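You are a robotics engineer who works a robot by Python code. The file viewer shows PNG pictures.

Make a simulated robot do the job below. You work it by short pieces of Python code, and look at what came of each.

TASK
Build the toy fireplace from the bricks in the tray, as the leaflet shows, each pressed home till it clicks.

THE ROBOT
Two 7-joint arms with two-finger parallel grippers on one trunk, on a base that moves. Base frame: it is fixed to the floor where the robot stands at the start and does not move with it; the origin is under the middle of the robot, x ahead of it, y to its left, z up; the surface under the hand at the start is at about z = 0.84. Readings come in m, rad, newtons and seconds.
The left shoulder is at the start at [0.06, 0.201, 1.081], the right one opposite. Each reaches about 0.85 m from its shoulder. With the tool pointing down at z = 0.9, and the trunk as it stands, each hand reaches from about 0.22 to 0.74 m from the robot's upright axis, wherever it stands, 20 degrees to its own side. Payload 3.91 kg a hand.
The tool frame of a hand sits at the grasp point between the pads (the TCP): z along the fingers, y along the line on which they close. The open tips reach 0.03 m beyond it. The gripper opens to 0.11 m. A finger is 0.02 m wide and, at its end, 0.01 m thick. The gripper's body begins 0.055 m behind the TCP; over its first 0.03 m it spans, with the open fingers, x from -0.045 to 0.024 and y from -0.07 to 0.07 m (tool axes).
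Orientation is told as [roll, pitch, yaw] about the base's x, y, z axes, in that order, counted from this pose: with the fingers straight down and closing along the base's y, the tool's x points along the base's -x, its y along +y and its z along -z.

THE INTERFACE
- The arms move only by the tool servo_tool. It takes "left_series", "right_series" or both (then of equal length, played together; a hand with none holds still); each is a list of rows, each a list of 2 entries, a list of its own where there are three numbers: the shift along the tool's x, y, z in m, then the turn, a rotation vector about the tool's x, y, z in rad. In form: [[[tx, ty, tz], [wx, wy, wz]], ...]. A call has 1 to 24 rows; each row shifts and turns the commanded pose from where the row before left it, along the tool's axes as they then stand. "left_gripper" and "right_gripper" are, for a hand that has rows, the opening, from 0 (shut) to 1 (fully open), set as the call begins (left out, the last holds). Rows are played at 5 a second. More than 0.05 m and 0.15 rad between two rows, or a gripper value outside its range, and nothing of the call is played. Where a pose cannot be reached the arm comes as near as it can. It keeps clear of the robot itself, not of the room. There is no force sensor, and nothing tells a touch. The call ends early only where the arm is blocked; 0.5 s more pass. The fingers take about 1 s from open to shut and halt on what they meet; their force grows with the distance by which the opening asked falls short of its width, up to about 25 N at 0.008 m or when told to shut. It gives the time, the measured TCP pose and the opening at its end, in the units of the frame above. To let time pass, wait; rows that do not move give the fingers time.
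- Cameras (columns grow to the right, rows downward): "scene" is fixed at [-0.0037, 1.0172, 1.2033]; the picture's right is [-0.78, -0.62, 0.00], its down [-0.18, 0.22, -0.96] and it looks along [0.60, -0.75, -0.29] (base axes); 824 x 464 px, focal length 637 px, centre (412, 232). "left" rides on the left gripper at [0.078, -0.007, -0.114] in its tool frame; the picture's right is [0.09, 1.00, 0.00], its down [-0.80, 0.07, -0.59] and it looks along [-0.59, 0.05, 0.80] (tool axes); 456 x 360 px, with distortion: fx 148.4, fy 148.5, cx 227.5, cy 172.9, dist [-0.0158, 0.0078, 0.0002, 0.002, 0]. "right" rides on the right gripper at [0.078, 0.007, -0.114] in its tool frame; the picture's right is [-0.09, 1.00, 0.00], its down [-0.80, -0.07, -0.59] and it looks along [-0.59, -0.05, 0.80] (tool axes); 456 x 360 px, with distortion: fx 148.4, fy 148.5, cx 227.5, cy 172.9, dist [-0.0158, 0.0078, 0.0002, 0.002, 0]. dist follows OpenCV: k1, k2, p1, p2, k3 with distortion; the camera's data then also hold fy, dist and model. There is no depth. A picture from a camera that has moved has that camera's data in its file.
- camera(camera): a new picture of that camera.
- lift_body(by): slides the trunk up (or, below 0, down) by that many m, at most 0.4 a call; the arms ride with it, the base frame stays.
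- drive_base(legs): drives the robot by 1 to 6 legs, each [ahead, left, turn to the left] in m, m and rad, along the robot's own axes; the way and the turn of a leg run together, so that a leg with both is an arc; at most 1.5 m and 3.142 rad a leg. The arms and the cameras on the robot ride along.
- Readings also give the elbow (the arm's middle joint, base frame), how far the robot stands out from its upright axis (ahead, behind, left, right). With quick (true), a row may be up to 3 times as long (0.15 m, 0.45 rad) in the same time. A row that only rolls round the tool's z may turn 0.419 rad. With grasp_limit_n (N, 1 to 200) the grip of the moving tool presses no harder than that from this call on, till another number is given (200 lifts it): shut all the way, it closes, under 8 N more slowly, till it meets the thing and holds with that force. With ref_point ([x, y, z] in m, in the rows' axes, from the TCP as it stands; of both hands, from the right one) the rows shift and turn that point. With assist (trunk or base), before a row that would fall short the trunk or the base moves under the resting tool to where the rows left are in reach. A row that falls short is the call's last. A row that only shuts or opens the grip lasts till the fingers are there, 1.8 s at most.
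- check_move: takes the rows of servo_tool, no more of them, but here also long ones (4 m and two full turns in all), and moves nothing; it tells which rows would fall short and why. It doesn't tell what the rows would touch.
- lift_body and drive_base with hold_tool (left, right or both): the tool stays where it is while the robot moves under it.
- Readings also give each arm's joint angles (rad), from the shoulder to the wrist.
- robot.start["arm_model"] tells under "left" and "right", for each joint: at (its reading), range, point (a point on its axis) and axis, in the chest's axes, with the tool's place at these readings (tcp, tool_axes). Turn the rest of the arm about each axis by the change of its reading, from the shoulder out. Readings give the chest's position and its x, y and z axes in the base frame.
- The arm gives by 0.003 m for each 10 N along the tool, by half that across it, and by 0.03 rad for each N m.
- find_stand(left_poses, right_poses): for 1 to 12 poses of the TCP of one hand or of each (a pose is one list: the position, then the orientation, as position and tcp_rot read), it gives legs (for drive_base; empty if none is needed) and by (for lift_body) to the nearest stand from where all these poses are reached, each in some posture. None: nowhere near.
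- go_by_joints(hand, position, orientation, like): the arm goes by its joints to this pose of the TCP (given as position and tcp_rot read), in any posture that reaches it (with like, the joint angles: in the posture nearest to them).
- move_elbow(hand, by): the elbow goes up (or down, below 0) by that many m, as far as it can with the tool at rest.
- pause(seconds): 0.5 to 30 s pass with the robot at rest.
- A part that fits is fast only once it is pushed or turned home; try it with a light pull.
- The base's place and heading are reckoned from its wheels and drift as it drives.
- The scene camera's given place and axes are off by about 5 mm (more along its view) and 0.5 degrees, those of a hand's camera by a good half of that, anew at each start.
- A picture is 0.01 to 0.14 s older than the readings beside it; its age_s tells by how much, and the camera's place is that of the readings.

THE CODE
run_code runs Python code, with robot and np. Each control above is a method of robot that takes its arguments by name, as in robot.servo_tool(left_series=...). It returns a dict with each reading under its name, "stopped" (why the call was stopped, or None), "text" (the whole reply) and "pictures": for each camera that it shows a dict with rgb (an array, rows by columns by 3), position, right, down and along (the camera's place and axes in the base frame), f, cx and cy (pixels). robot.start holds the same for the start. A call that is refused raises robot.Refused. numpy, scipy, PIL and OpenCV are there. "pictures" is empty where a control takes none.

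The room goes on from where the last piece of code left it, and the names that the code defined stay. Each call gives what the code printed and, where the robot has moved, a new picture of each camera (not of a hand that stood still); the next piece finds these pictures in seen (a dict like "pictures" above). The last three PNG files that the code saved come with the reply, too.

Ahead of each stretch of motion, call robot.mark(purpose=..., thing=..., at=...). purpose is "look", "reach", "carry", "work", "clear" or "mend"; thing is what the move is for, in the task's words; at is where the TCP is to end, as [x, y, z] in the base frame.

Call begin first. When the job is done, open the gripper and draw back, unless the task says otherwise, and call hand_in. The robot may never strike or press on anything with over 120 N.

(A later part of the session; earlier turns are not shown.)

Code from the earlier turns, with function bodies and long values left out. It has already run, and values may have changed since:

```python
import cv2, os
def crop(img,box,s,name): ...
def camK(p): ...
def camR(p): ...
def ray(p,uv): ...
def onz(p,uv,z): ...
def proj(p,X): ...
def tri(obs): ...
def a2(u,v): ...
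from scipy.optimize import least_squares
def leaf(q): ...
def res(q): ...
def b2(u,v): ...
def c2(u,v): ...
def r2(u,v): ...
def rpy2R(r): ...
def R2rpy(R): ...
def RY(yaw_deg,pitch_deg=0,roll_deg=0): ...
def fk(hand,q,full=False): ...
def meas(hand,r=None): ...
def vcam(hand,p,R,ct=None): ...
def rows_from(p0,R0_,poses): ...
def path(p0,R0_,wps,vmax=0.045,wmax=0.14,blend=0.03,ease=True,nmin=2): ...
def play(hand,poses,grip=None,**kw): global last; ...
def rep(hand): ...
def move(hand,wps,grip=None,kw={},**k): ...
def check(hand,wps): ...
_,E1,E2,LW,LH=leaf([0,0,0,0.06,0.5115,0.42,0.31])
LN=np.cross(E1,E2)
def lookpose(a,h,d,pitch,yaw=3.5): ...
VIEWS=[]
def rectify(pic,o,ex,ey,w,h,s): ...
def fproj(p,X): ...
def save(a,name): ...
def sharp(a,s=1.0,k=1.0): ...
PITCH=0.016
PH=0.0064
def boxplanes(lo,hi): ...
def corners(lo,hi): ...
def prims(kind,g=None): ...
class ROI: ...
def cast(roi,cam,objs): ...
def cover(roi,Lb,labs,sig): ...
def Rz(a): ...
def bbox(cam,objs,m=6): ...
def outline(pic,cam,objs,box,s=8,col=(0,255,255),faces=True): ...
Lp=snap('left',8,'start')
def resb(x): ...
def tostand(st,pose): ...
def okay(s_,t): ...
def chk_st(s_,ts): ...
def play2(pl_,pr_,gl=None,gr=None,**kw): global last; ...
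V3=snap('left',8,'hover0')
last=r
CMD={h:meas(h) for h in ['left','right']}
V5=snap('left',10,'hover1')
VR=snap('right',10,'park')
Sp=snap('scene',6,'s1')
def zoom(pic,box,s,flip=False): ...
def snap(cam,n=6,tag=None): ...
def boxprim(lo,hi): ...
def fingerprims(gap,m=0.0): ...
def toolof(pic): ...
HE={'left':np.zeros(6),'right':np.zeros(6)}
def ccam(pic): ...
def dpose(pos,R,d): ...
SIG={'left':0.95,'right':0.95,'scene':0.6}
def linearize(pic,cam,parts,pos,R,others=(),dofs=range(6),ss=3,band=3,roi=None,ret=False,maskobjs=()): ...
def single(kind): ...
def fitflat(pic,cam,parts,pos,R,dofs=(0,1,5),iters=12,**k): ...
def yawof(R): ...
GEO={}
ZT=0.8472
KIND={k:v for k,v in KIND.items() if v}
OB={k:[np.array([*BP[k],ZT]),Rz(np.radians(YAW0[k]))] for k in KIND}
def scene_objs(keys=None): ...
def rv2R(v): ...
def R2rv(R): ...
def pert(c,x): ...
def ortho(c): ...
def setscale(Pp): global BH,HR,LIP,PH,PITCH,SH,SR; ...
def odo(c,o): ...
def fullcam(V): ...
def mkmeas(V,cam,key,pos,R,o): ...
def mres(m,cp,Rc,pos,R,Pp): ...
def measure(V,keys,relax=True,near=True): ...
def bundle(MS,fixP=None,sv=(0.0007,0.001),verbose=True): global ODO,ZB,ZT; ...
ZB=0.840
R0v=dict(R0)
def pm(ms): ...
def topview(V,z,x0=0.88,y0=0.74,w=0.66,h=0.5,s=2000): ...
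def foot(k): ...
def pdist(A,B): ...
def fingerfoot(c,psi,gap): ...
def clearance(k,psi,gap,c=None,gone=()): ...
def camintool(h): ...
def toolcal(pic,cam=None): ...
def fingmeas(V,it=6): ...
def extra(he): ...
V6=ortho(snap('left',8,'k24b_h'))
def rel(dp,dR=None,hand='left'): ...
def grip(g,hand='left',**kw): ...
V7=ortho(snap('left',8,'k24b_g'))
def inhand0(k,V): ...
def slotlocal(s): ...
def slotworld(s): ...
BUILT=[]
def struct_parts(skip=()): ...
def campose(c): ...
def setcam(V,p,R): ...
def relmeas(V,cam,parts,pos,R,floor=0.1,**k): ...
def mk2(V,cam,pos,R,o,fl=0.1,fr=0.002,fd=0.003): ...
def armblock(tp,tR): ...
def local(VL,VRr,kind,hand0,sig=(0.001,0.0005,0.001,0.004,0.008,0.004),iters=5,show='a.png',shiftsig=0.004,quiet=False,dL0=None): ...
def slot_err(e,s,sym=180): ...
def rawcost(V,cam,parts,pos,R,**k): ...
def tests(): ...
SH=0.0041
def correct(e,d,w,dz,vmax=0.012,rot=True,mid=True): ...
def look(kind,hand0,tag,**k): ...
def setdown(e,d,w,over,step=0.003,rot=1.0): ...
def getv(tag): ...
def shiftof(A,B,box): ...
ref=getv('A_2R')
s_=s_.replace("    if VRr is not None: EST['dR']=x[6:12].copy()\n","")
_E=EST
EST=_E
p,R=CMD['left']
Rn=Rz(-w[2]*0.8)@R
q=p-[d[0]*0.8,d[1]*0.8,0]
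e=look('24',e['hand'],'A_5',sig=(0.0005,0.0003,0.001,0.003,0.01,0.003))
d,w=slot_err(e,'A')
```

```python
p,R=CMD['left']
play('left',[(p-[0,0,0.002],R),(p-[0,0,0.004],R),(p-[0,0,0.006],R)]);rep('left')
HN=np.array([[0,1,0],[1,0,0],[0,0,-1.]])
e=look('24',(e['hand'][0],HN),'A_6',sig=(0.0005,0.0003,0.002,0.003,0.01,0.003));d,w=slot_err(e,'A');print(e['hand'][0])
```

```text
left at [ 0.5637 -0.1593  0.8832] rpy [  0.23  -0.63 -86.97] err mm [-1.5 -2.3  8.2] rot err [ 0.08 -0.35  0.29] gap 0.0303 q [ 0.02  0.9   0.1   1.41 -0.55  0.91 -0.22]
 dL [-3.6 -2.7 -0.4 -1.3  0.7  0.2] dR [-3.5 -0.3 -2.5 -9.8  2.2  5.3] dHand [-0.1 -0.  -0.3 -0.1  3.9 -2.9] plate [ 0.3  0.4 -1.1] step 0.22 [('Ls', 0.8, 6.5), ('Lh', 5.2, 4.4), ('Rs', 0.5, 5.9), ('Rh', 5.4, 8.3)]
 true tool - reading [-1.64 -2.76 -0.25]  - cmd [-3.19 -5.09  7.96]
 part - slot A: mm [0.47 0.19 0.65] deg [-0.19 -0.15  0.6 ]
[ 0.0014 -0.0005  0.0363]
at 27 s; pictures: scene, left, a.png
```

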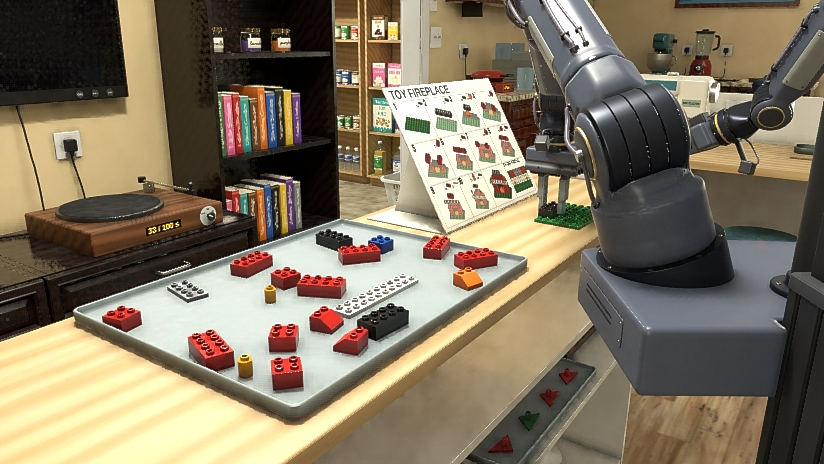

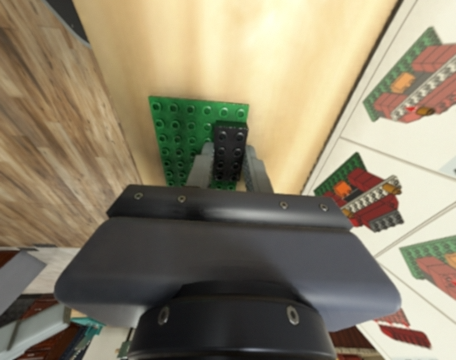

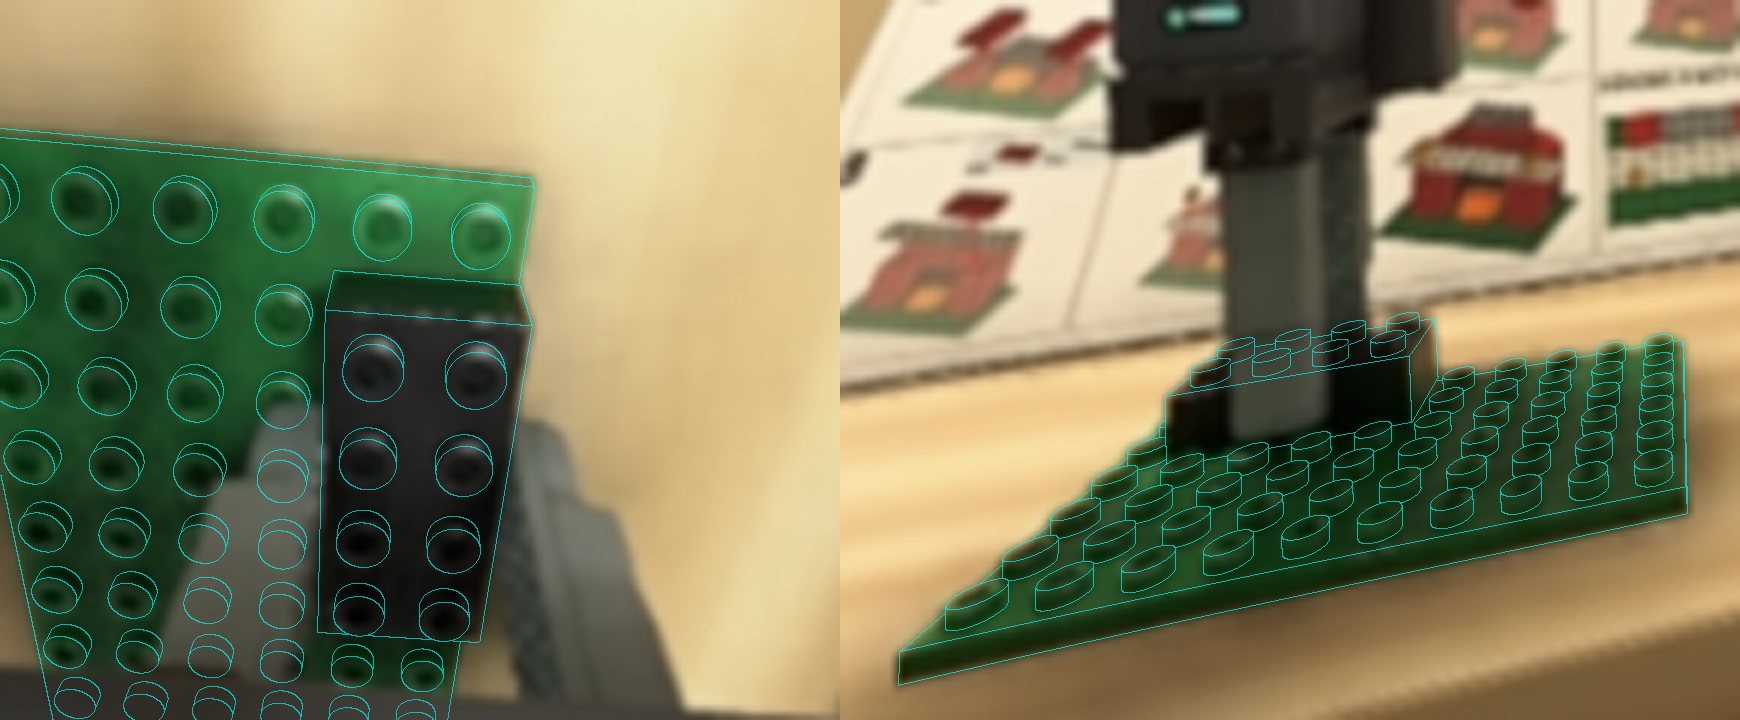

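```python
p,R=CMD['left']
play('left',[(p-[0,0,0.002],R),(p-[0,0,0.004],R)]);rep('left')
e=look('24',(e['hand'][0],HN),'A_7',sig=(0.0005,0.0003,0.002,0.003,0.01,0.003));d,w=slot_err(e,'A');print(e['hand'][0])
```

```text
left at [ 0.5637 -0.1594  0.883 ] rpy [  0.23  -0.63 -86.97] err mm [-1.5 -2.4 12. ] rot err [ 0.08 -0.35  0.29] gap 0.0303 q [ 0.02  0.9   0.1   1.41 -0.55  0.91 -0.22]
 dL [-3.4 -2.4 -0.4 -1.3  1.4  0. ] dR [-3.5 -0.3 -2.5 -9.8  2.3  5.6] dHand [-0.  -0.  -0.   0.3  1.5 -2.5] plate [ 0.2  0.1 -0.3] step 0.04 [('Ls', 1.3, 6.4), ('Lh', 5.5, 4.4), ('Rs', 0.3, 5.8), ('Rh', 6.7, 8.4)]
 true tool - reading [-1.48 -2.48 -0.14]  - cmd [-3.03 -4.9  11.87]
 part - slot A: mm [0.45 0.17 0.59] deg [-0.39 -0.13  0.59]
[ 0.0014 -0.0005  0.0363]
at 28 s; pictures: scene, a.png
```

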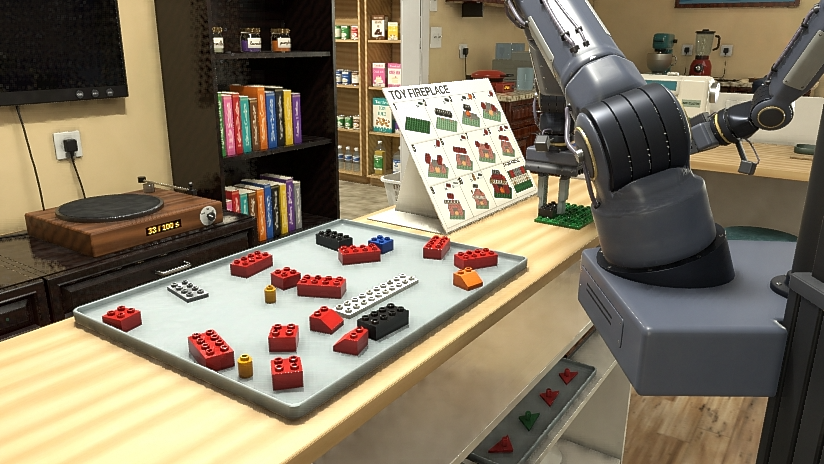

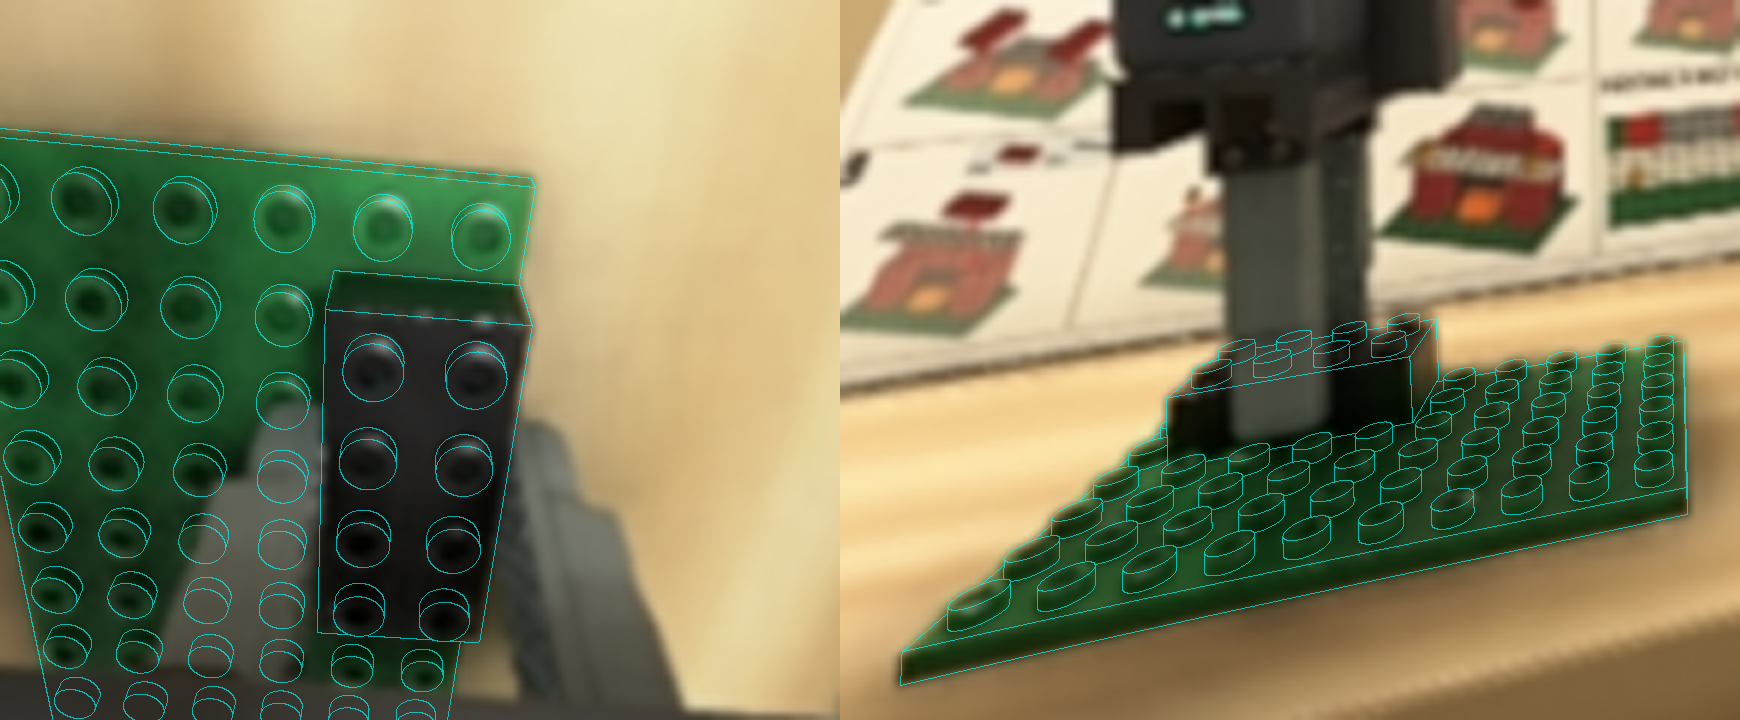

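```python
V=e['VR'];cam=setcam(V,*e['cr']);so=[(pr,OB['base'][0]+OB['base'][1]@lp,OB['base'][1]@lR,g) for pr,lp,lR,g in struct_parts()]+[(prims('24',GEO),*e['h'],5)]
fp=fingerprims(0.0303+0.002)
p,R,o=fitflat(V,cam,[(fp,np.zeros(3),np.eye(3),0)],e['tp'],e['tR'],dofs=(0,2),others=so,okfun=lambda u,v:v<112)
print(e['tR'].T@(p-e['tp'])*1e3,o['rms'],'tip above plate top',(p[2]-0.03-OB['base'][0][2]-PH)*1e3)
A=outline(V,cam,so+[(fp,p,R,7)],(285,68,355,118),12)[::-1,::-1]
B=zoom(V,(285,68,355,118),12,True);B=255*(np.clip(B,0,255)/255)**0.55
save(np.concatenate([A,B],1),'a.png')
```

```text
[ 2.8085 -0.     -1.6033] 4.4039997200829895 tip above plate top 8.500370371524031
at 28 s; pictures: a.png
```

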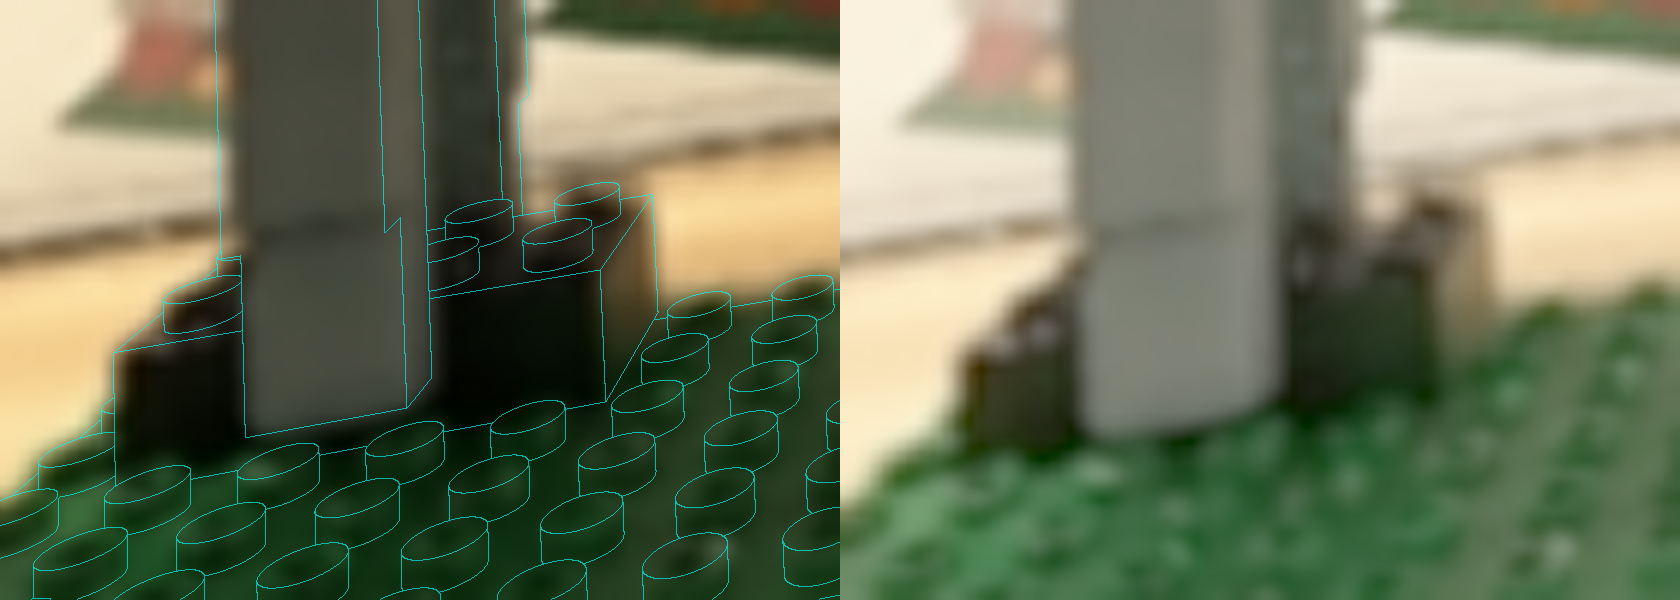

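```python
p,R=CMD['left'];zseat=meas('left')[0][2]
play('left',[(p+[0,0,z],R) for z in (0.006,0.011,0.014,0.016)]);rep('left')
VL=ortho(snap('left',6,'A_8'));VRr=ortho(snap('right',6,'A_8R'))
print('rise',(meas('left')[0][2]-zseat)*1e3)
ref=e['VR'];V=VRr
print('leaflet R',shiftof(ref,V,(240,110,275,145)),'plate FL',shiftof(ref,V,(368,36,396,56)),'plate FR',shiftof(ref,V,(250,62,275,80)),'plate BR',shiftof(ref,V,(252,84,275,104)),'brick',shiftof(ref,V,(290,80,350,105)))
print('left cam: plate corners',shiftof(e['VL'],VL,(140,85,165,110)),shiftof(e['VL'],VL,(235,95,260,115)))
save(np.concatenate([zoom(ref,(245,35,400,115),8,True),zoom(VRr,(245,35,400,115),8,True)]),'a.png')
```

```text
left at [ 0.5638 -0.159   0.8871] rpy [  0.    -0.63 -86.97] err mm [-1.4 -2.   0.1] rot err [ 0.07 -0.12  0.29] gap 0.0304 q [ 0.02  0.89  0.1   1.42 -0.55  0.92 -0.22]
rise 4.0999999999999925
leaflet R [ 0.28 -0.07] plate FL [1.28 1.77] plate FR [0.49 0.03] plate BR [0.75 1.34] brick [0.99 1.2 ]
left cam: plate corners [-0.05  0.  ] [-0.03 -0.02]
at 29 s; pictures: scene, left, a.png
```

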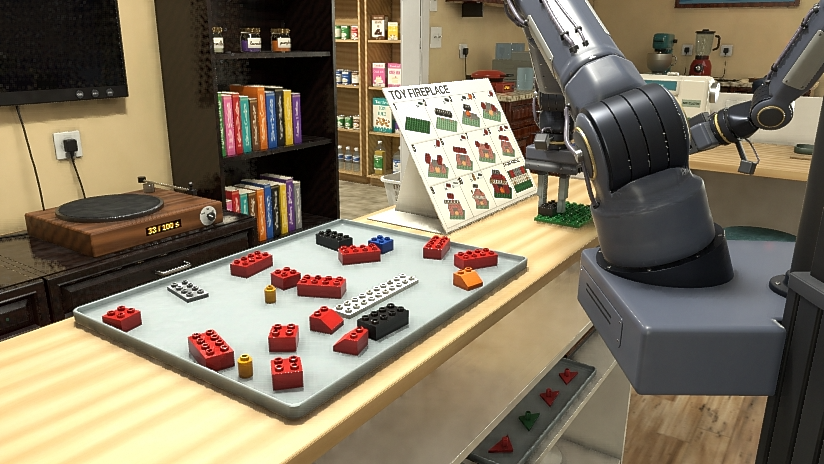

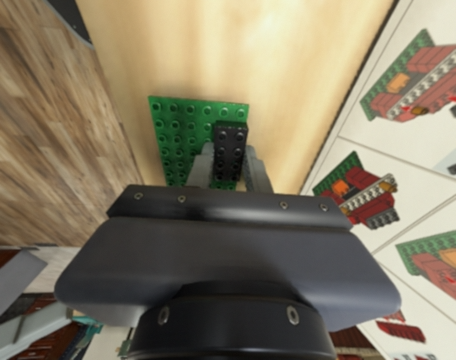

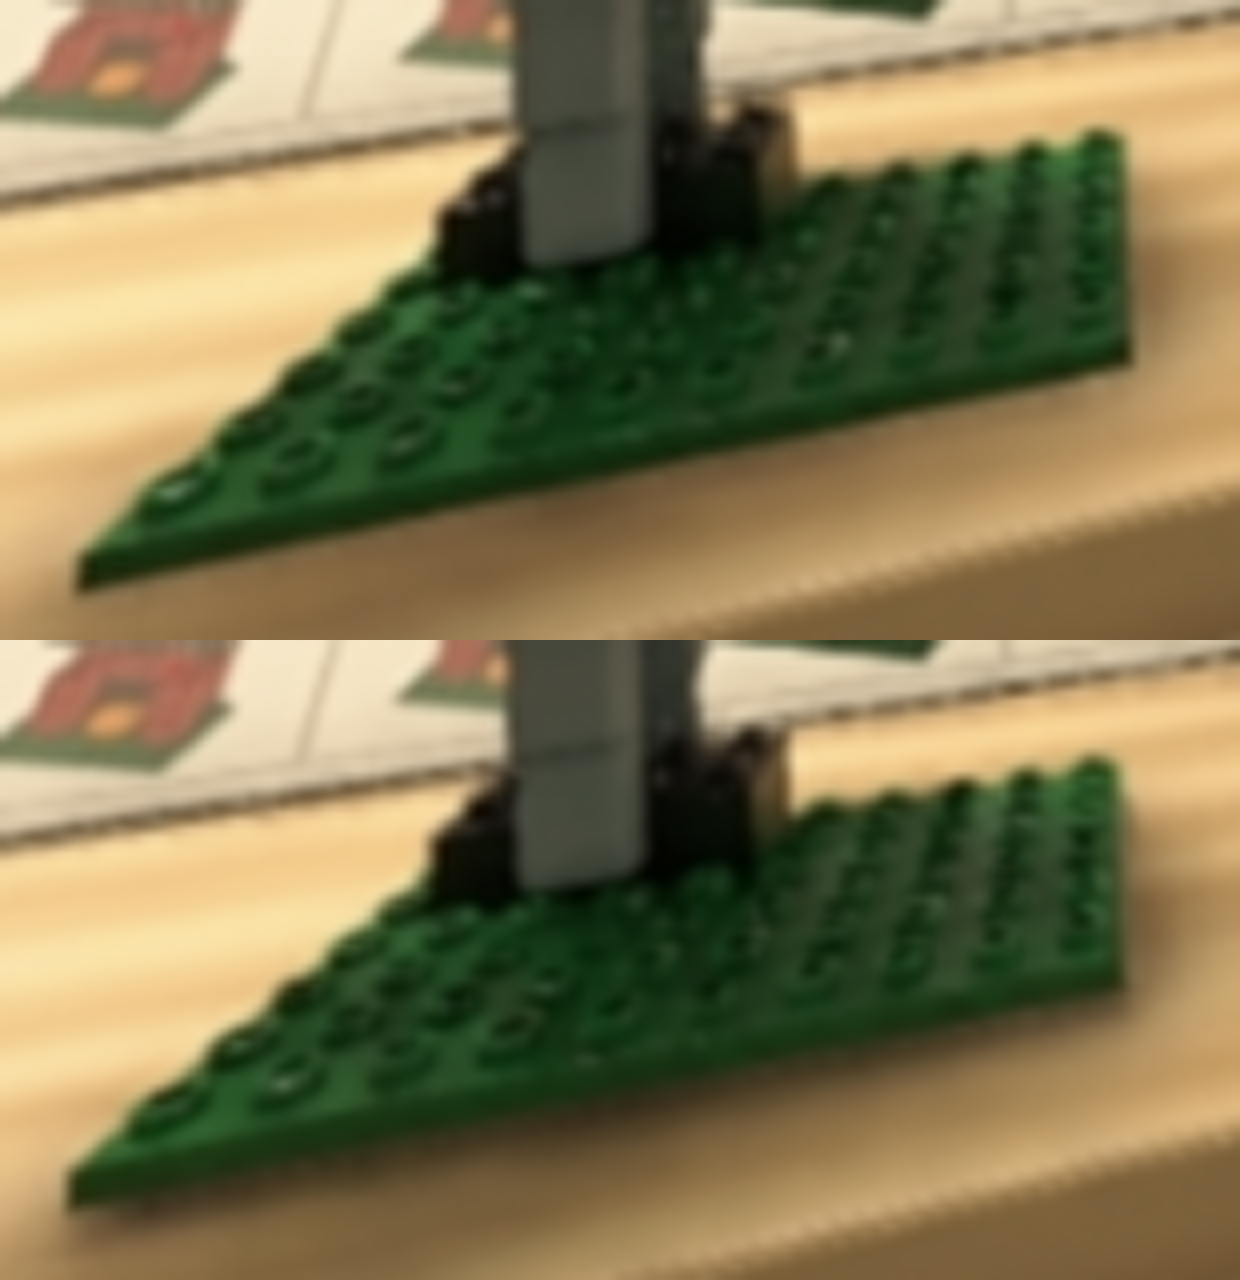

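```python
s_=open('fit2.py').read()
old=s_[s_.index("    B=basis(C);I=roi.img[ok]"):s_.index("    px=np.linalg.norm(pos-cam['position'])/cam['f']")]
new='''    B=basis(C);Ig=np.maximum(roi.img[ok].astype(float),0);gm=GAM[0];off=12.
    I=((Ig+off)/255)**gm*255;Dv=1/(gm*((Ig+off)/255)**(gm-1));w=np.ones(len(I));mean=I[own[ok]>0.5].mean(0)
    c0=np.zeros((B.shape[1],3));c0[:len(labs)]=mean;lam=0.05
    T=np.array([[1,1,1],[1.22,-1.22,0],[.7,.7,-1.4]]).T/np.sqrt(3)*[1,1.5,1.5]
    for it in range(4):
        Bws=[B*(w*Dv[:,c]**2)[:,None] for c in range(3)];Gs=[np.linalg.inv(B.T@Bws[c]+lam*np.median(Dv[:,c]**2)*np.eye(B.shape[1])) for c in range(3)]
        col=np.stack([c0[:,c]+Gs[c]@(Bws[c].T@(I[:,c]-B@c0[:,c])) for c in range(3)],1)
        Mg=(np.maximum(B@col,0.05)/255)**(1/gm)*255-off
        r=(Mg-Ig)@T;e=np.linalg.norm(r,axis=1);sc=max(np.median(e)*2.0,8);wn=1/(1+(e/sc)**2)
        if it<3: w=wn;Dv=1/(gm*((0.5*(Ig+np.maximum(Mg,0))+off)/255)**(gm-1))
'''
s_=s_.replace(old,new)
s_=s_.replace("j=((im(d)-im(-d))/(2*st))@T;j=j-B@(G@((B*w[:,None]).T@j));J.append(j)","j=(im(d)-im(-d))/(2*st);j=np.stack([j[:,c]-B@(Gs[c]@(Bws[c].T@j[:,c])) for c in range(3)],1);J.append((j*Dv)@T)")
s_=s_.replace("M[ok]=B@col","M[ok]=Mg").replace("SIG={'left':0.95,'right':0.95,'scene':0.6}","")
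open('fit2.py','w').write(s_);exec(s_)
GAM=[1.0];e7=e;st=(dict(EST),[*OB['base']])
def tests2():
    bp,bR=OB['base'];ho=[(prims('24',GEO),*e7['h'],0)];mo=armblock(e7['tp'],e7['tR']);out=[]
    for V,cam,parts,p_,R_,kw in [(e7['VR'],setcam(e7['VR'],*e7['cr']),single('base'),bp,bR,dict(others=ho,maskobjs=mo)),(e7['VL'],setcam(e7['VL'],*e7['cl']),single('base'),bp,bR,dict(others=ho)),
        (V7,fullcam(V7),single('24'),*OB['r24b'],{}),(V7,fullcam(V7),single('24'),*OB['r24c'],{}),(V7,fullcam(V7),single('22'),*OB['blue'],{}),(V5,fullcam(V5),single('24'),*OB['k24c'],{}),(V5,fullcam(V5),single('24'),*OB['r24f'],{})]:
        p_,R_,_=fitflat(V,cam,parts,p_,R_,dofs=(0,1,2,5),iters=3,**kw);out.append(linearize(V,cam,parts,p_,R_,dofs=(),**kw)['cost'])
    return np.round(out,3)
for g,s in [(1,.95),(1.5,.9),(2.2,.8),(2.2,.95)]:
    GAM[0]=g;SIG.update(left=s,right=s);print(g,s,tests2())
```

```text
1 0.95 [0.462 0.491 0.658 0.637 0.583 0.353 0.658]
1.5 0.9 [0.453 0.49  0.608 0.614 0.565 0.314 0.655]
2.2 0.8 [0.464 0.501 0.584 0.625 0.583 0.289 0.671]
2.2 0.95 [0.481 0.499 0.57  0.611 0.597 0.365 0.685]
at 29 s; pictures: none, as the robot has not moved
```

```python
GAM[0]=1.7;SIG.update(left=.86,right=.86)
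base_now=[*OB['base']]
OB['base']=[np.array([0.5305,-0.1958,ZB]),Rz(np.radians(3.9))]
MS=[]
for V,keys in [(Sp,['r24a','k24a','k24b','r24b','r24c','r22a','y1','y2','k24c','r24d','r24e','r22b','r22d','s1','s2','or','blue']),(V3,['r24a','white','k24a','k24b','r24b','r24c','blue','r22a','y1','y2','k24c','r24d','r24e','grey','r22c','r24f','r22d','s1','s2']),
  (Lp,['base','r24a','or','k24a','s2','s1','r22a','r24b','k24b','r24c','y1']),(R0v,['base','r24a','or','white','k24b','r24b','k24a','r24c']),(V5,['white','k24b','r24b','r24c','blue','r24d','s1','r22d','r24f','k24c','r22a','y1','y2']),
  (V6,['k24b','r24b','r24c','blue','y2','k24c','r24d','s1','r22d','white']),(V7,['k24b','r24b','r24c','blue','y2']),(VR,['base'])]:
    MS+=measure(V,keys,relax=False)
b=bundle(MS,sv=(0.001,0.001))
ZBg=ZB;OB['base']=base_now
for BHr in [1.2,1.23]:
    BH=BHr*PITCH
    for i in range(2): e=local(e7['VL'],e7['VR'],'24',(e7['hand'][0],HN),sig=(0.001,0.0005,0.001,0.003,0.01,0.003),iters=4)
    d,w=slot_err(e,'A');print(e['hand'][0])
BH=1.2*PITCH
```

```text
P,ZT,ZB,odo [ 15.8  844.47 839.11   0.14   0.96  12.42] sd [0.05 1.21 1.3  0.93 1.04 1.08]
left [-0.21 -0.74 -1.62 -2.1  -2.91  2.69] sd [0.29 0.71 1.04 1.01 1.49 1.84]
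right [ 1.55 -0.45  1.78 -6.11  0.43  2.1 ] sd [1.5  1.26 1.39 2.   2.12 1.95]
scene [-0.55  7.33 -0.53 -4.71  7.47 -5.55] sd [2.29 1.5  2.63 1.13 2.41 1.33]
s1 [-0.02  0.29 -0.01 -0.06  0.09 -0.07] chi 1.3 []
hover0 [ 0.17  0.55  0.92 -0.44 -0.15  0.07] chi 1.2 []
start [-0.23 -0.86 -1.04  0.62 -0.33 -0.42] chi 2.3 []
R0 [-0.05  0.39  0.15 -0.15 -0.14  0.02] chi 1.5 []
hover1 [ 0.05  0.31 -0.35 -0.21  0.82 -0.11] chi 1.4 []
k24b_h [ 0.02 -0.22 -0.2  -0.14 -0.5   0.43] chi 1.4 []
k24b_g [-0.48  0.09 -0.21  0.1  -0.01  0.13] chi 0.9 []
park [ 0.44 -0.5   0.05 -0.09  0.15  0.06] chi 2.2 []
 dL [-3.9 -2.8 -0.7 -0.8  0.1  0.4] dR [-3.4 -0.4 -2.5 -8.7  2.3  4.9] dHand [-0.1  0.  -0.3  0.2 -2.2 -2.1] plate [-0.2 -0.5  3.2] step 0.1 [('Ls', 0.4, 6.3), ('Lh', 1.6, 4.3), ('Rs', 1.8, 6.0), ('Rh', 2.5, 8.6)]
 dL [-4.1 -3.  -0.8 -0.7  0.5  0.7] dR [-3.5 -0.4 -2.5 -8.6  2.2  4.8] dHand [-0.1  0.  -0.3  0.6 -1.2 -2.1] plate [-0.1 -0.1  0.5] step 0.13 [('Ls', 0.4, 6.3), ('Lh', 1.9, 4.3), ('Rs', 1.7, 5.9), ('Rh', 2.9, 8.5)]
 part - slot A: mm [0.33 0.03 0.51] deg [-0.51 -0.17  0.4 ]
[ 0.0013 -0.0005  0.036 ]
 dL [-4.1 -3.  -0.7  0.1 -0.2  0.7] dR [-3.5 -0.4 -2.5 -8.7  2.1  4.7] dHand [-0.1  0.1  0.1  0.3 -3.6 -2.2] plate [ 0.1 -0.   0.1] step 0.12 [('Ls', 0.5, 6.3), ('Lh', 1.6, 4.4), ('Rs', 1.9, 5.9), ('Rh', 2.8, 8.5)]
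 dL [-4.1 -3.  -0.8  0.  -0.2  0.7] dR [-3.5 -0.4 -2.5 -8.6  2.1  4.7] dHand [-0.1  0.   0.1  0.5 -3.2 -2.1] plate [ 0.   0.  -0.2] step 0.12 [('Ls', 0.4, 6.3), ('Lh', 1.6, 4.3), ('Rs', 2.2, 5.9), ('Rh', 2.7, 8.5)]
 part - slot A: mm [ 0.31 -0.01  0.14] deg [-0.58 -0.22  0.41]
[ 0.0013 -0.0005  0.0364]
at 29 s; pictures: a.png
```

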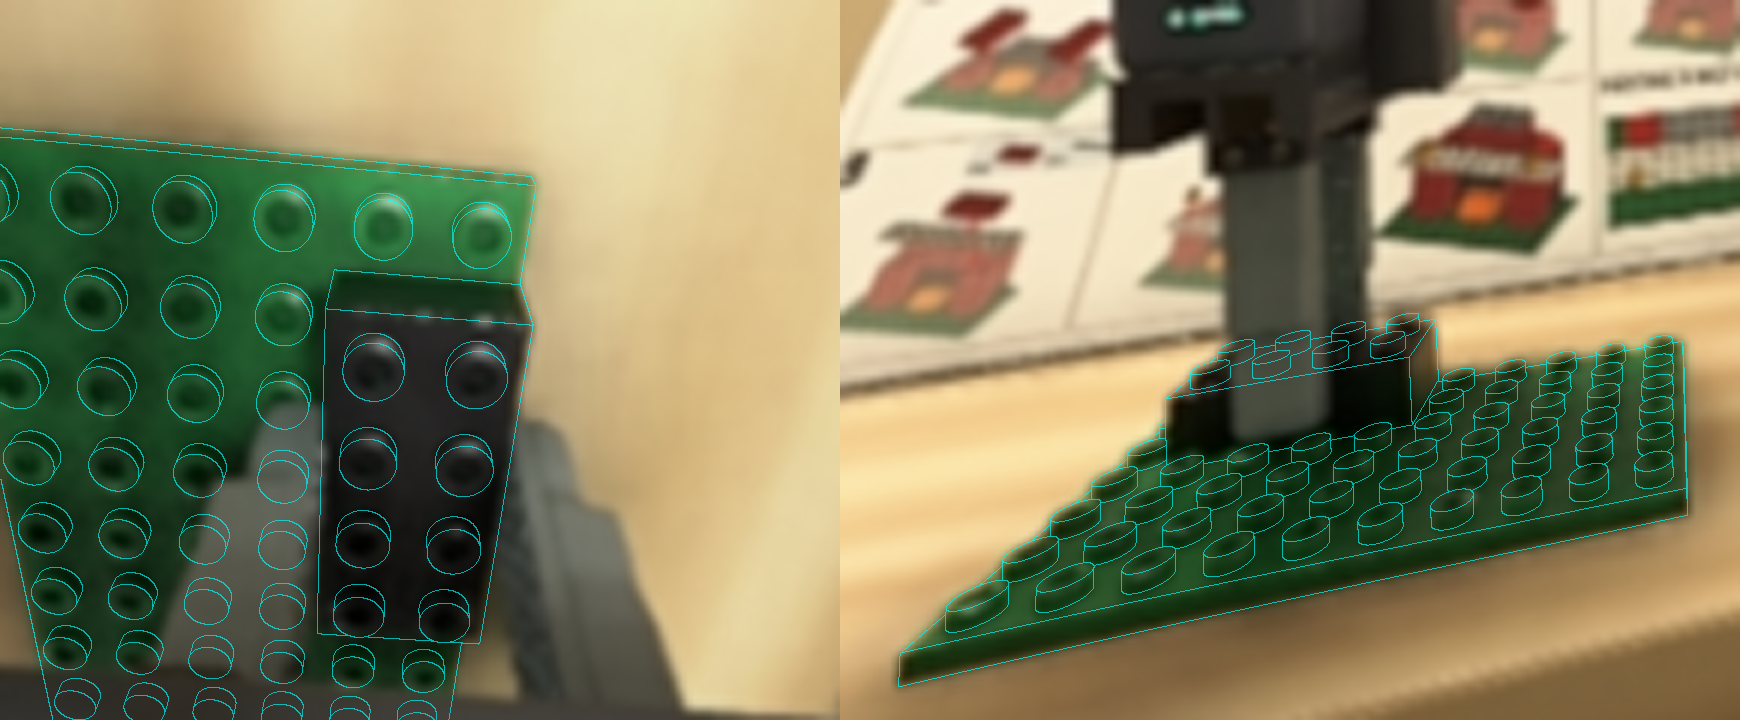

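```python
src5=r'''
LO1=np.array([0.655,0.085,0.84])
HANDPTS=np.array([[x_,y_,z_] for x_ in(-.05,.03) for y_ in(-.08,.08) for z_ in(-.055,-.16)]+[[.11,y_,z_] for y_ in(-.03,.02) for z_ in(-.09,-.15)]+[[x_,y_,.04] for x_ in(-.035,.035) for y_ in(-.05,.05)])
def leafclear(poses,extra=None):
    m=1;Pts=HANDPTS if extra is None else np.r_[HANDPTS,extra]
    for p,R in poses:
        X=Pts@R.T+p-LO1;a=X@E1;n=X@LN;h=X@E2
        m=min(m,np.min(np.hypot(np.hypot(np.maximum(-a,0),np.maximum(n,0)),np.maximum(h-0.31,0))))
    return m
def topz(): return OB['base'][0][2]+PH+SH+max([slotlocal(s)[0][2]-PH+(PH if KIND[k][0]=='p' else BH) for s,k in BUILT]+[0])
def cyaw(): return np.degrees(R2rpy(CMD['left'][1])[2])
def travel(wps,grip=None,extra=None,**k):
    poses=path(*CMD['left'],wps,**k);c=leafclear(poses,extra);print(' rows',len(poses),'leaflet clearance',round(c,3))
    assert c>0.02
    r=robot.check_move(left_series=rows_from(*CMD['left'],poses[:24]))
    if 'every row is in reach' not in r['text']: print(r['text']);raise RuntimeError('reach')
    play('left',poses,grip);rep('left')
def letgo(gap,thing,back):
    p,R=CMD['left'];robot.mark(purpose='clear',thing=thing,at=(p+[0,0,0.05]).tolist())
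    if back: play('left',[(p-[0,0,back],R)])
    grip(gap/0.11)
TOFF=np.array([-0.0006,-0.002,-0.0025])
def to_tray(k,psi,gap,thing,c=None,hz=0.068):
    """from the build to just above part k"""
    p,R=CMD['left'];c=OB[k][0] if c is None else c;zs=max(topz()+0.05,0.945,p[2]+0.035);y0=cyaw()
    hov=np.array([c[0],c[1],ZT+hz])-TOFF
    via=np.array([min(0.60,0.5*(p[0]+hov[0])),0.12,zs]);f=np.linalg.norm((via-p)[:2]);f=f/(f+np.linalg.norm((hov-via)[:2]))
    wps=[(np.array([p[0],p[1],zs]),R),(via,RY(y0+(psi-y0)*f)),(np.array([hov[0],hov[1],max(0.945,hov[2]+0.025)]),RY(psi)),(hov,RY(psi))]
    robot.mark(purpose='reach',thing=thing,at=[float(c[0]),float(c[1]),ZT+0.038])
    poses=path(p,R,wps,blend=0.035);cl=leafclear(poses);print(' rows',len(poses),'leaflet clearance',round(cl,3));assert cl>0.02
    r=robot.check_move(left_series=rows_from(p,R,poses[:24]))
    if 'every row is in reach' not in r['text']: print(r['text']);raise RuntimeError('reach')
    if abs(gap-last['left_finger_gap'])>0.003:
        i=next(i for i,(q,_) in enumerate(poses) if q[2]>zs-0.012)+1
        play('left',poses[:i]);play('left',poses[i:],gap/0.11)
    else: play('left',poses)
    rep('left')
def intray(): return [j for j in OB if j!='base' and j not in [k for s,k in BUILT] and j not in HELD]
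HELD=[]
def tray_fit(k,tag,show='a.png',V=None,nb=5):
    V=V or ortho(snap('left',6,tag));V['dv']=np.zeros(6);keys=intray();gone={j:OB.pop(j) for j in list(OB) if j not in keys}
    try:
        c=fullcam(V);vis=[j for j in keys if j!=k and 15<fproj(c,OB[j][0])[0][1]<172 and 20<fproj(c,OB[j][0])[0][0]<436 and KIND[j] not in('p24',)]
        ks=[k]+sorted(vis,key=lambda j:np.linalg.norm(OB[j][0]-OB[k][0]))[:nb];O0={j:[*OB[j]] for j in ks};x=np.zeros(6+3*len(ks))
        for it in range(3):
            ms=measure(V,ks,relax=(it==0))
            def f(x):
                cp,cR=campose(pert(V,HE['left']+x[:6]));r=[]
                for m in ms:
                    i=ks.index(m['key']);o=x[6+3*i:9+3*i];q=mres(m,cp,cR,O0[m['key']][0]+[o[0],o[1],0],Rz(o[2])@O0[m['key']][1],PITCH);r.append(q*np.sqrt(np.log1p(q@q/12)/(q@q/12+1e-12)))
                return np.r_[np.ravel(r),x[:6]/[.003,.003,.003,.003,.003,.004],x[6:9]/[.002,.002,.04],x[9:]/np.tile([.0007,.0007,.015],len(ks)-1)]
            b=least_squares(f,x,x_scale=1e-3);x=b.x;V['dv']=x[:6]
            for i,j in enumerate(ks): o=x[6+3*i:9+3*i];OB[j]=[O0[j][0]+[o[0],o[1],0],Rz(o[2])@O0[j][1]]
        tp,tR=toolcal(V)
        print(' dv',(x[:6]*1e3).round(1),k,'moved',(x[6:9]*1e3).round(1),[(m['key'],int((b.fun[6*i:6*i+6]**2).sum())) for i,m in enumerate(ms)],'true-cmd',((tp-CMD['left'][0])*1e3).round(1))
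        print(' part in tool',(tR.T@(OB[k][0]-tp)*1e3).round(1),'yaw',round(yawof(OB[k][1]),1),'tool',np.degrees(R2rpy(tR)).round(2))
        if show: save(outline(V,fullcam(V),scene_objs(),(130,70,330,195),5),show)
    finally: OB.update(gone)
    return V,tp,tR
def take(k,tp,tR,psi,depth=0.0385,c=None,close=True,**kw):
    c=OB[k][0] if c is None else c
    d=np.array([c[0],c[1],ZT+depth])-tp+[0,0,0.0005];dR=Rz(np.radians(psi)-R2rpy(tR)[2])
    move('left',[rel([d[0],d[1],d[2]*0.4],dR),rel(d,dR)],vmax=0.02)
    if close: grip(0.0,**kw)
def nearyaw(k,psi,mod=180,off=90):
    y=yawof(OB[k][1])+off
    return y+mod*round((psi-y)/mod)
def hand_nom(k,psi,depth,c=None):
    R=RY(psi);c=OB[k][0] if c is None else c;t=R.T@(OB[k][0]-c);t[1]=-0.0005;t[2]=depth
    return t,(np.round(R.T@OB[k][1]) if KIND[k]!='rd' else np.diag([-1.,1,-1]))
POFF=np.array([-0.0048,-0.0055,-0.0012])
def to_slot(k,s,hand0,psi,thing,dz=0.012,extra=None,zs=None):
    """psi: the tool's yaw at the slot, relative to the plate"""
    HELD[:]=[k];p,R=CMD['left'];y0=cyaw();psi=psi+yawof(OB['base'][1]);Rn=RY(psi)
    sp,sR=slotworld(s);hov=sp+[0,0,dz]-Rn@hand0[0]-POFF;zs=zs or max(topz()+hand0[0][2]+0.02,0.945,hov[2]+0.03)
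    via=np.array([min(0.60,0.5*(p[0]+hov[0])),0.12,max(0.95,zs-0.01)]);f=np.linalg.norm((via-p)[:2]);f=f/(f+np.linalg.norm((hov-via)[:2]))
    wps=[(np.array([p[0],p[1],0.945]),R),(via,RY(y0+(psi-y0)*f)),(np.array([hov[0],hov[1],zs]),Rn),(hov,Rn)]
    robot.mark(purpose='carry',thing=thing,at=(sp-Rn@hand0[0]).tolist())
    travel(wps,blend=0.03,extra=extra)
BIAS=np.array([0.0002,0,0]);YB=0.004
def err(e,s,k):
    d,w=slot_err(e,s,{'22':90,'rd':90,'sl':360}.get(KIND[k],180))
    if KIND[k]=='rd': w=w*0
    return d,w
def align(e,d,w,dz):
    dR=Rz(-w[2]) if abs(w[2])>0.004 else np.eye(3);lever=e['h'][0]-e['tp'];dp=-d+[0,0,dz]-(dR@lever-lever)
    poses=[rel([dp[0],dp[1],dp[2]*0.5],dR),rel(dp,dR)] if abs(dp[2])>0.003 else [rel(dp,dR)]
    play('left',poses);rep('left')
def press(d,over,thing,dxy=(0,0)):
    p,R=CMD['left'];robot.mark(purpose='work',thing=thing,at=(p-[0,0,d[2]]).tolist())
    tot=d[2]+over;zs=[z for z in (0.0015,0.003,0.005) if z<tot];zs+=list(np.linspace(zs[-1],tot,int(np.ceil((tot-zs[-1])/0.0035))+1)[1:])
    play('left',[(p+[dxy[0],dxy[1],-z],R) for z in zs]);rep('left')
def pull(e,rise=0.0018):
    p,R=CMD['left'];z0=meas('left')[0][2];up=z0-p[2]+rise
    play('left',[(p+[0,0,up*f],R) for f in (0.4,0.75,1.0)]);rep('left')
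    VL=ortho(snap('left',6,'pull'));VRr=ortho(snap('right',6,'pullR'));rz=meas('left')[0][2]-z0
    bp,bR=OB['base'];FL=bp+bR@[-3*PITCH,5*PITCH,PH/2];FR=bp+bR@[-3*PITCH,-5*PITCH,PH/2];out=[]
    cam=setcam(VRr,*e['cr']);mo=armblock(e['tp'],e['tR'])
    p2,R2,o=fitflat(VRr,cam,struct_parts(),bp,bR,dofs=(1,2,3),iters=5,others=[(prims(e['kind'],GEO),e['h'][0]+[0,0,rz],e['h'][1],0)],maskobjs=mo)
    camL=setcam(VL,*e['cl']);ho=[(prims(e['kind'],GEO),*e['h'],0)]
    p3,R3,o=fitflat(VL,camL,struct_parts(),bp,bR,dofs=(0,1,2),iters=4,others=ho)
    p4,R4,o=fitflat(e['VL'],camL,struct_parts(),bp,bR,dofs=(0,1,2),iters=2,others=ho)
    print(' PULL: hand rose %.1f mm; plate rose %.1f mm (right cam); plate moved against hand'%(rz*1e3,(p2[2]-bp[2])*1e3),((p3-p4)*1e3).round(2))
    return rz,p2[2]-bp[2],np.linalg.norm(p3-p4)
def look(kind,hand0,tag,**k):
    VL=ortho(snap('left',6,tag));VRr=ortho(snap('right',6,tag+'R'))
    e=local(VL,VRr,kind,hand0,**k);p,R=meas('left');print(' true-reading',((e['tp']-p)*1e3).round(1),'true-cmd',((e['tp']-CMD['left'][0])*1e3).round(1),'in hand',(e['hand'][0]*1e3).round(1) if kind else '')
    e.update(VL=VL,VR=VRr,kind=kind);return e
'''
open('fit5.py','w').write(src5);exec(src5)
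BUILT.append(('A','k24b'))
letgo(0.043,'black 2x4 brick',0.0038)
k='k24c';psi=nearyaw(k,0);to_tray(k,psi,0.043,'black 2x4 brick')
V,tp,tR=tray_fit(k,'k24c_h')
```

```text
left at [ 0.5646 -0.1593  0.883 ] rpy [  0.11  -0.63 -86.97] err mm [-0.6 -2.3 -0.2] rot err [ 0.08 -0.23  0.29] gap 0.0425 q [ 0.02  0.9   0.1   1.42 -0.55  0.91 -0.22]
 rows 15 leaflet clearance 0.033
left at [0.76   0.2735 0.9146] rpy [-0.06  0.   -4.3 ] err mm [-0.5 -2.8 -0.4] rot err [-0.06  0.   -0.12] gap 0.0425 q [ 0.73  0.54 -0.28  1.43 -0.07  0.9  -0.09]
 dv [-0.5 -0.5  0.2  0.6 -1.4 -0.8] k24c moved [-0.5 -0.6  1.3] [('k24c', 0), ('blue', 1), ('r24c', 0), ('r24e', 0), ('r22b', 0)] true-cmd [-0.8 -4.1 -1.8]
 part in tool [ 0.3  1.7 68.7] yaw 85.9 tool [-0.18  0.1  -4.17]
at 34 s; pictures: scene, left, a.png
```

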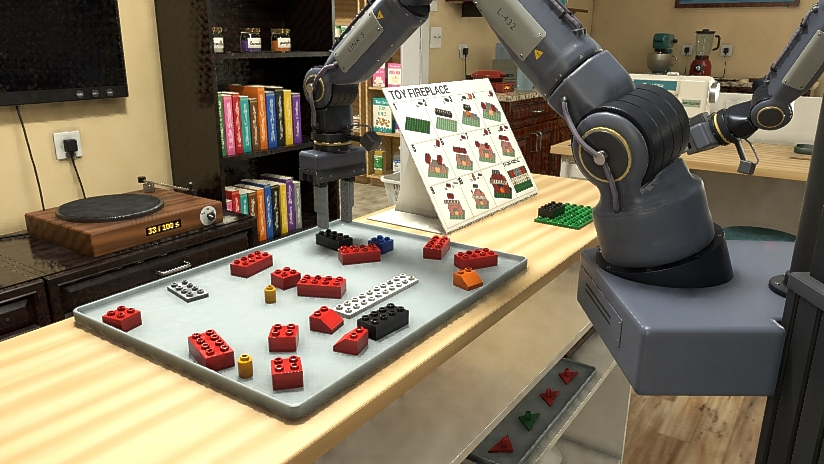

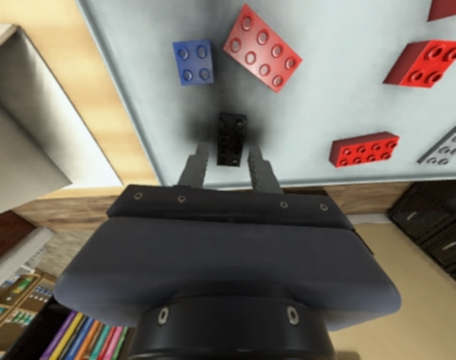

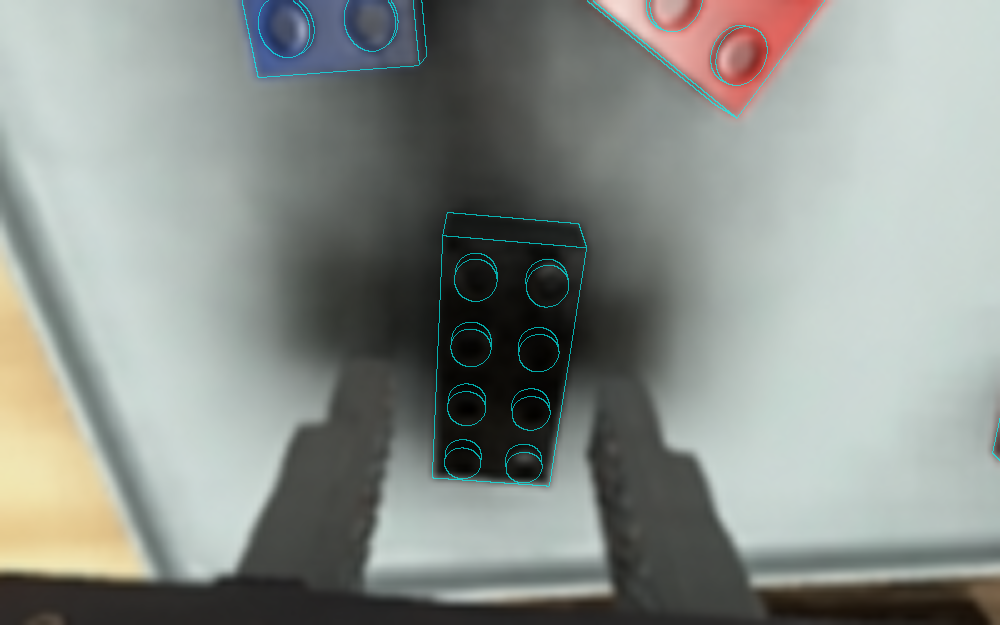

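```python
def plate_fit(show=None):
    V=ortho(snap('right',6,'plate'));cam=pert(pert(V,HE['right']),EST['dR']);bp,bR=OB['base']
    p2,R2,o=fitflat(V,cam,struct_parts(),bp,bR,iters=5);print(' plate',p2,round(yawof(R2),2),'moved',((p2-bp)*1e3).round(1),round(o['rms'],1));OB['base']=[p2,R2]
    if show: save(outline(V,cam,[(pr,p2+R2@lp,R2@lR,g) for pr,lp,lR,g in struct_parts()],(245,35,400,150),8)[::-1,::-1],show)
    return V,cam
plate_fit()
def grasp_pt(k,psi,along=0.0): return OB[k][0]-RY(psi)@np.array([0.002+along,-0.0005,0])
psi=nearyaw(k,psi);c=grasp_pt(k,psi);take(k,tp,tR,psi,c=c)
hand0=hand_nom(k,psi,0.0378,c);print(hand0)
to_slot(k,'B',hand0,-90,'black 2x4 brick',dz=0.011)
e=look(KIND[k],hand0,'B_h');d,w=err(e,'B',k)
```

```text
plate [ 0.5319 -0.1935  0.8396] 2.82 moved [1.  1.2 0. ] 7.9
left at [0.7613 0.2758 0.8849] rpy [-0.06  0.   -4.3 ] err mm [-0.8 -2.3 -0.3] rot err [-0.06  0.   -0.19] gap 0.0425 q [ 0.75  0.6  -0.27  1.43 -0.06  0.84 -0.11]
left at [0.761  0.2758 0.8847] rpy [-0.06  0.11 -4.3 ] err mm [-1.1 -2.3 -0.5] rot err [-0.05  0.12 -0.19] gap 0.0308 q [ 0.75  0.6  -0.27  1.43 -0.06  0.84 -0.11]
(array([ 0.002 , -0.0005,  0.0378]), array([[ 0.,  1.,  0.],
       [ 1., -0.,  0.],
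       [ 0.,  0., -1.]]))
 rows 17 leaflet clearance 0.033
left at [ 0.5693 -0.2214  0.8951] rpy [  0.11  -0.06 -86.92] err mm [-1.1 -1.4 -0.8] rot err [-0.05 -0.12  0.26] gap 0.0308 q [-0.05  1.03  0.11  1.13 -0.51  1.08 -0.24]
 dL [-3.8 -4.  -0.4 -1.7  3.1  2. ] dR [-3.4 -0.8 -2.5 -8.7  2.2  2.9] dHand [-0.1  0.  -0.2 -0.2 13.4 -3.6] plate [-1.6 -1.1  1.9] step 0.23 [('Ls', 2.1, 8.7), ('Lh', 2.1, 3.4), ('Rs', 2.6, 6.4), ('Rh', 1.4, 5.0)]
 true-reading [-3.1 -4.8 -1.3] true-cmd [-4.2 -6.2 -2.1] in hand [ 1.9 -0.5 37.6]
 part - slot B: mm [ 2.17  0.04 10.22] deg [ 0.72 -0.02  0.45]
at 41 s; pictures: scene, left, a.png
```

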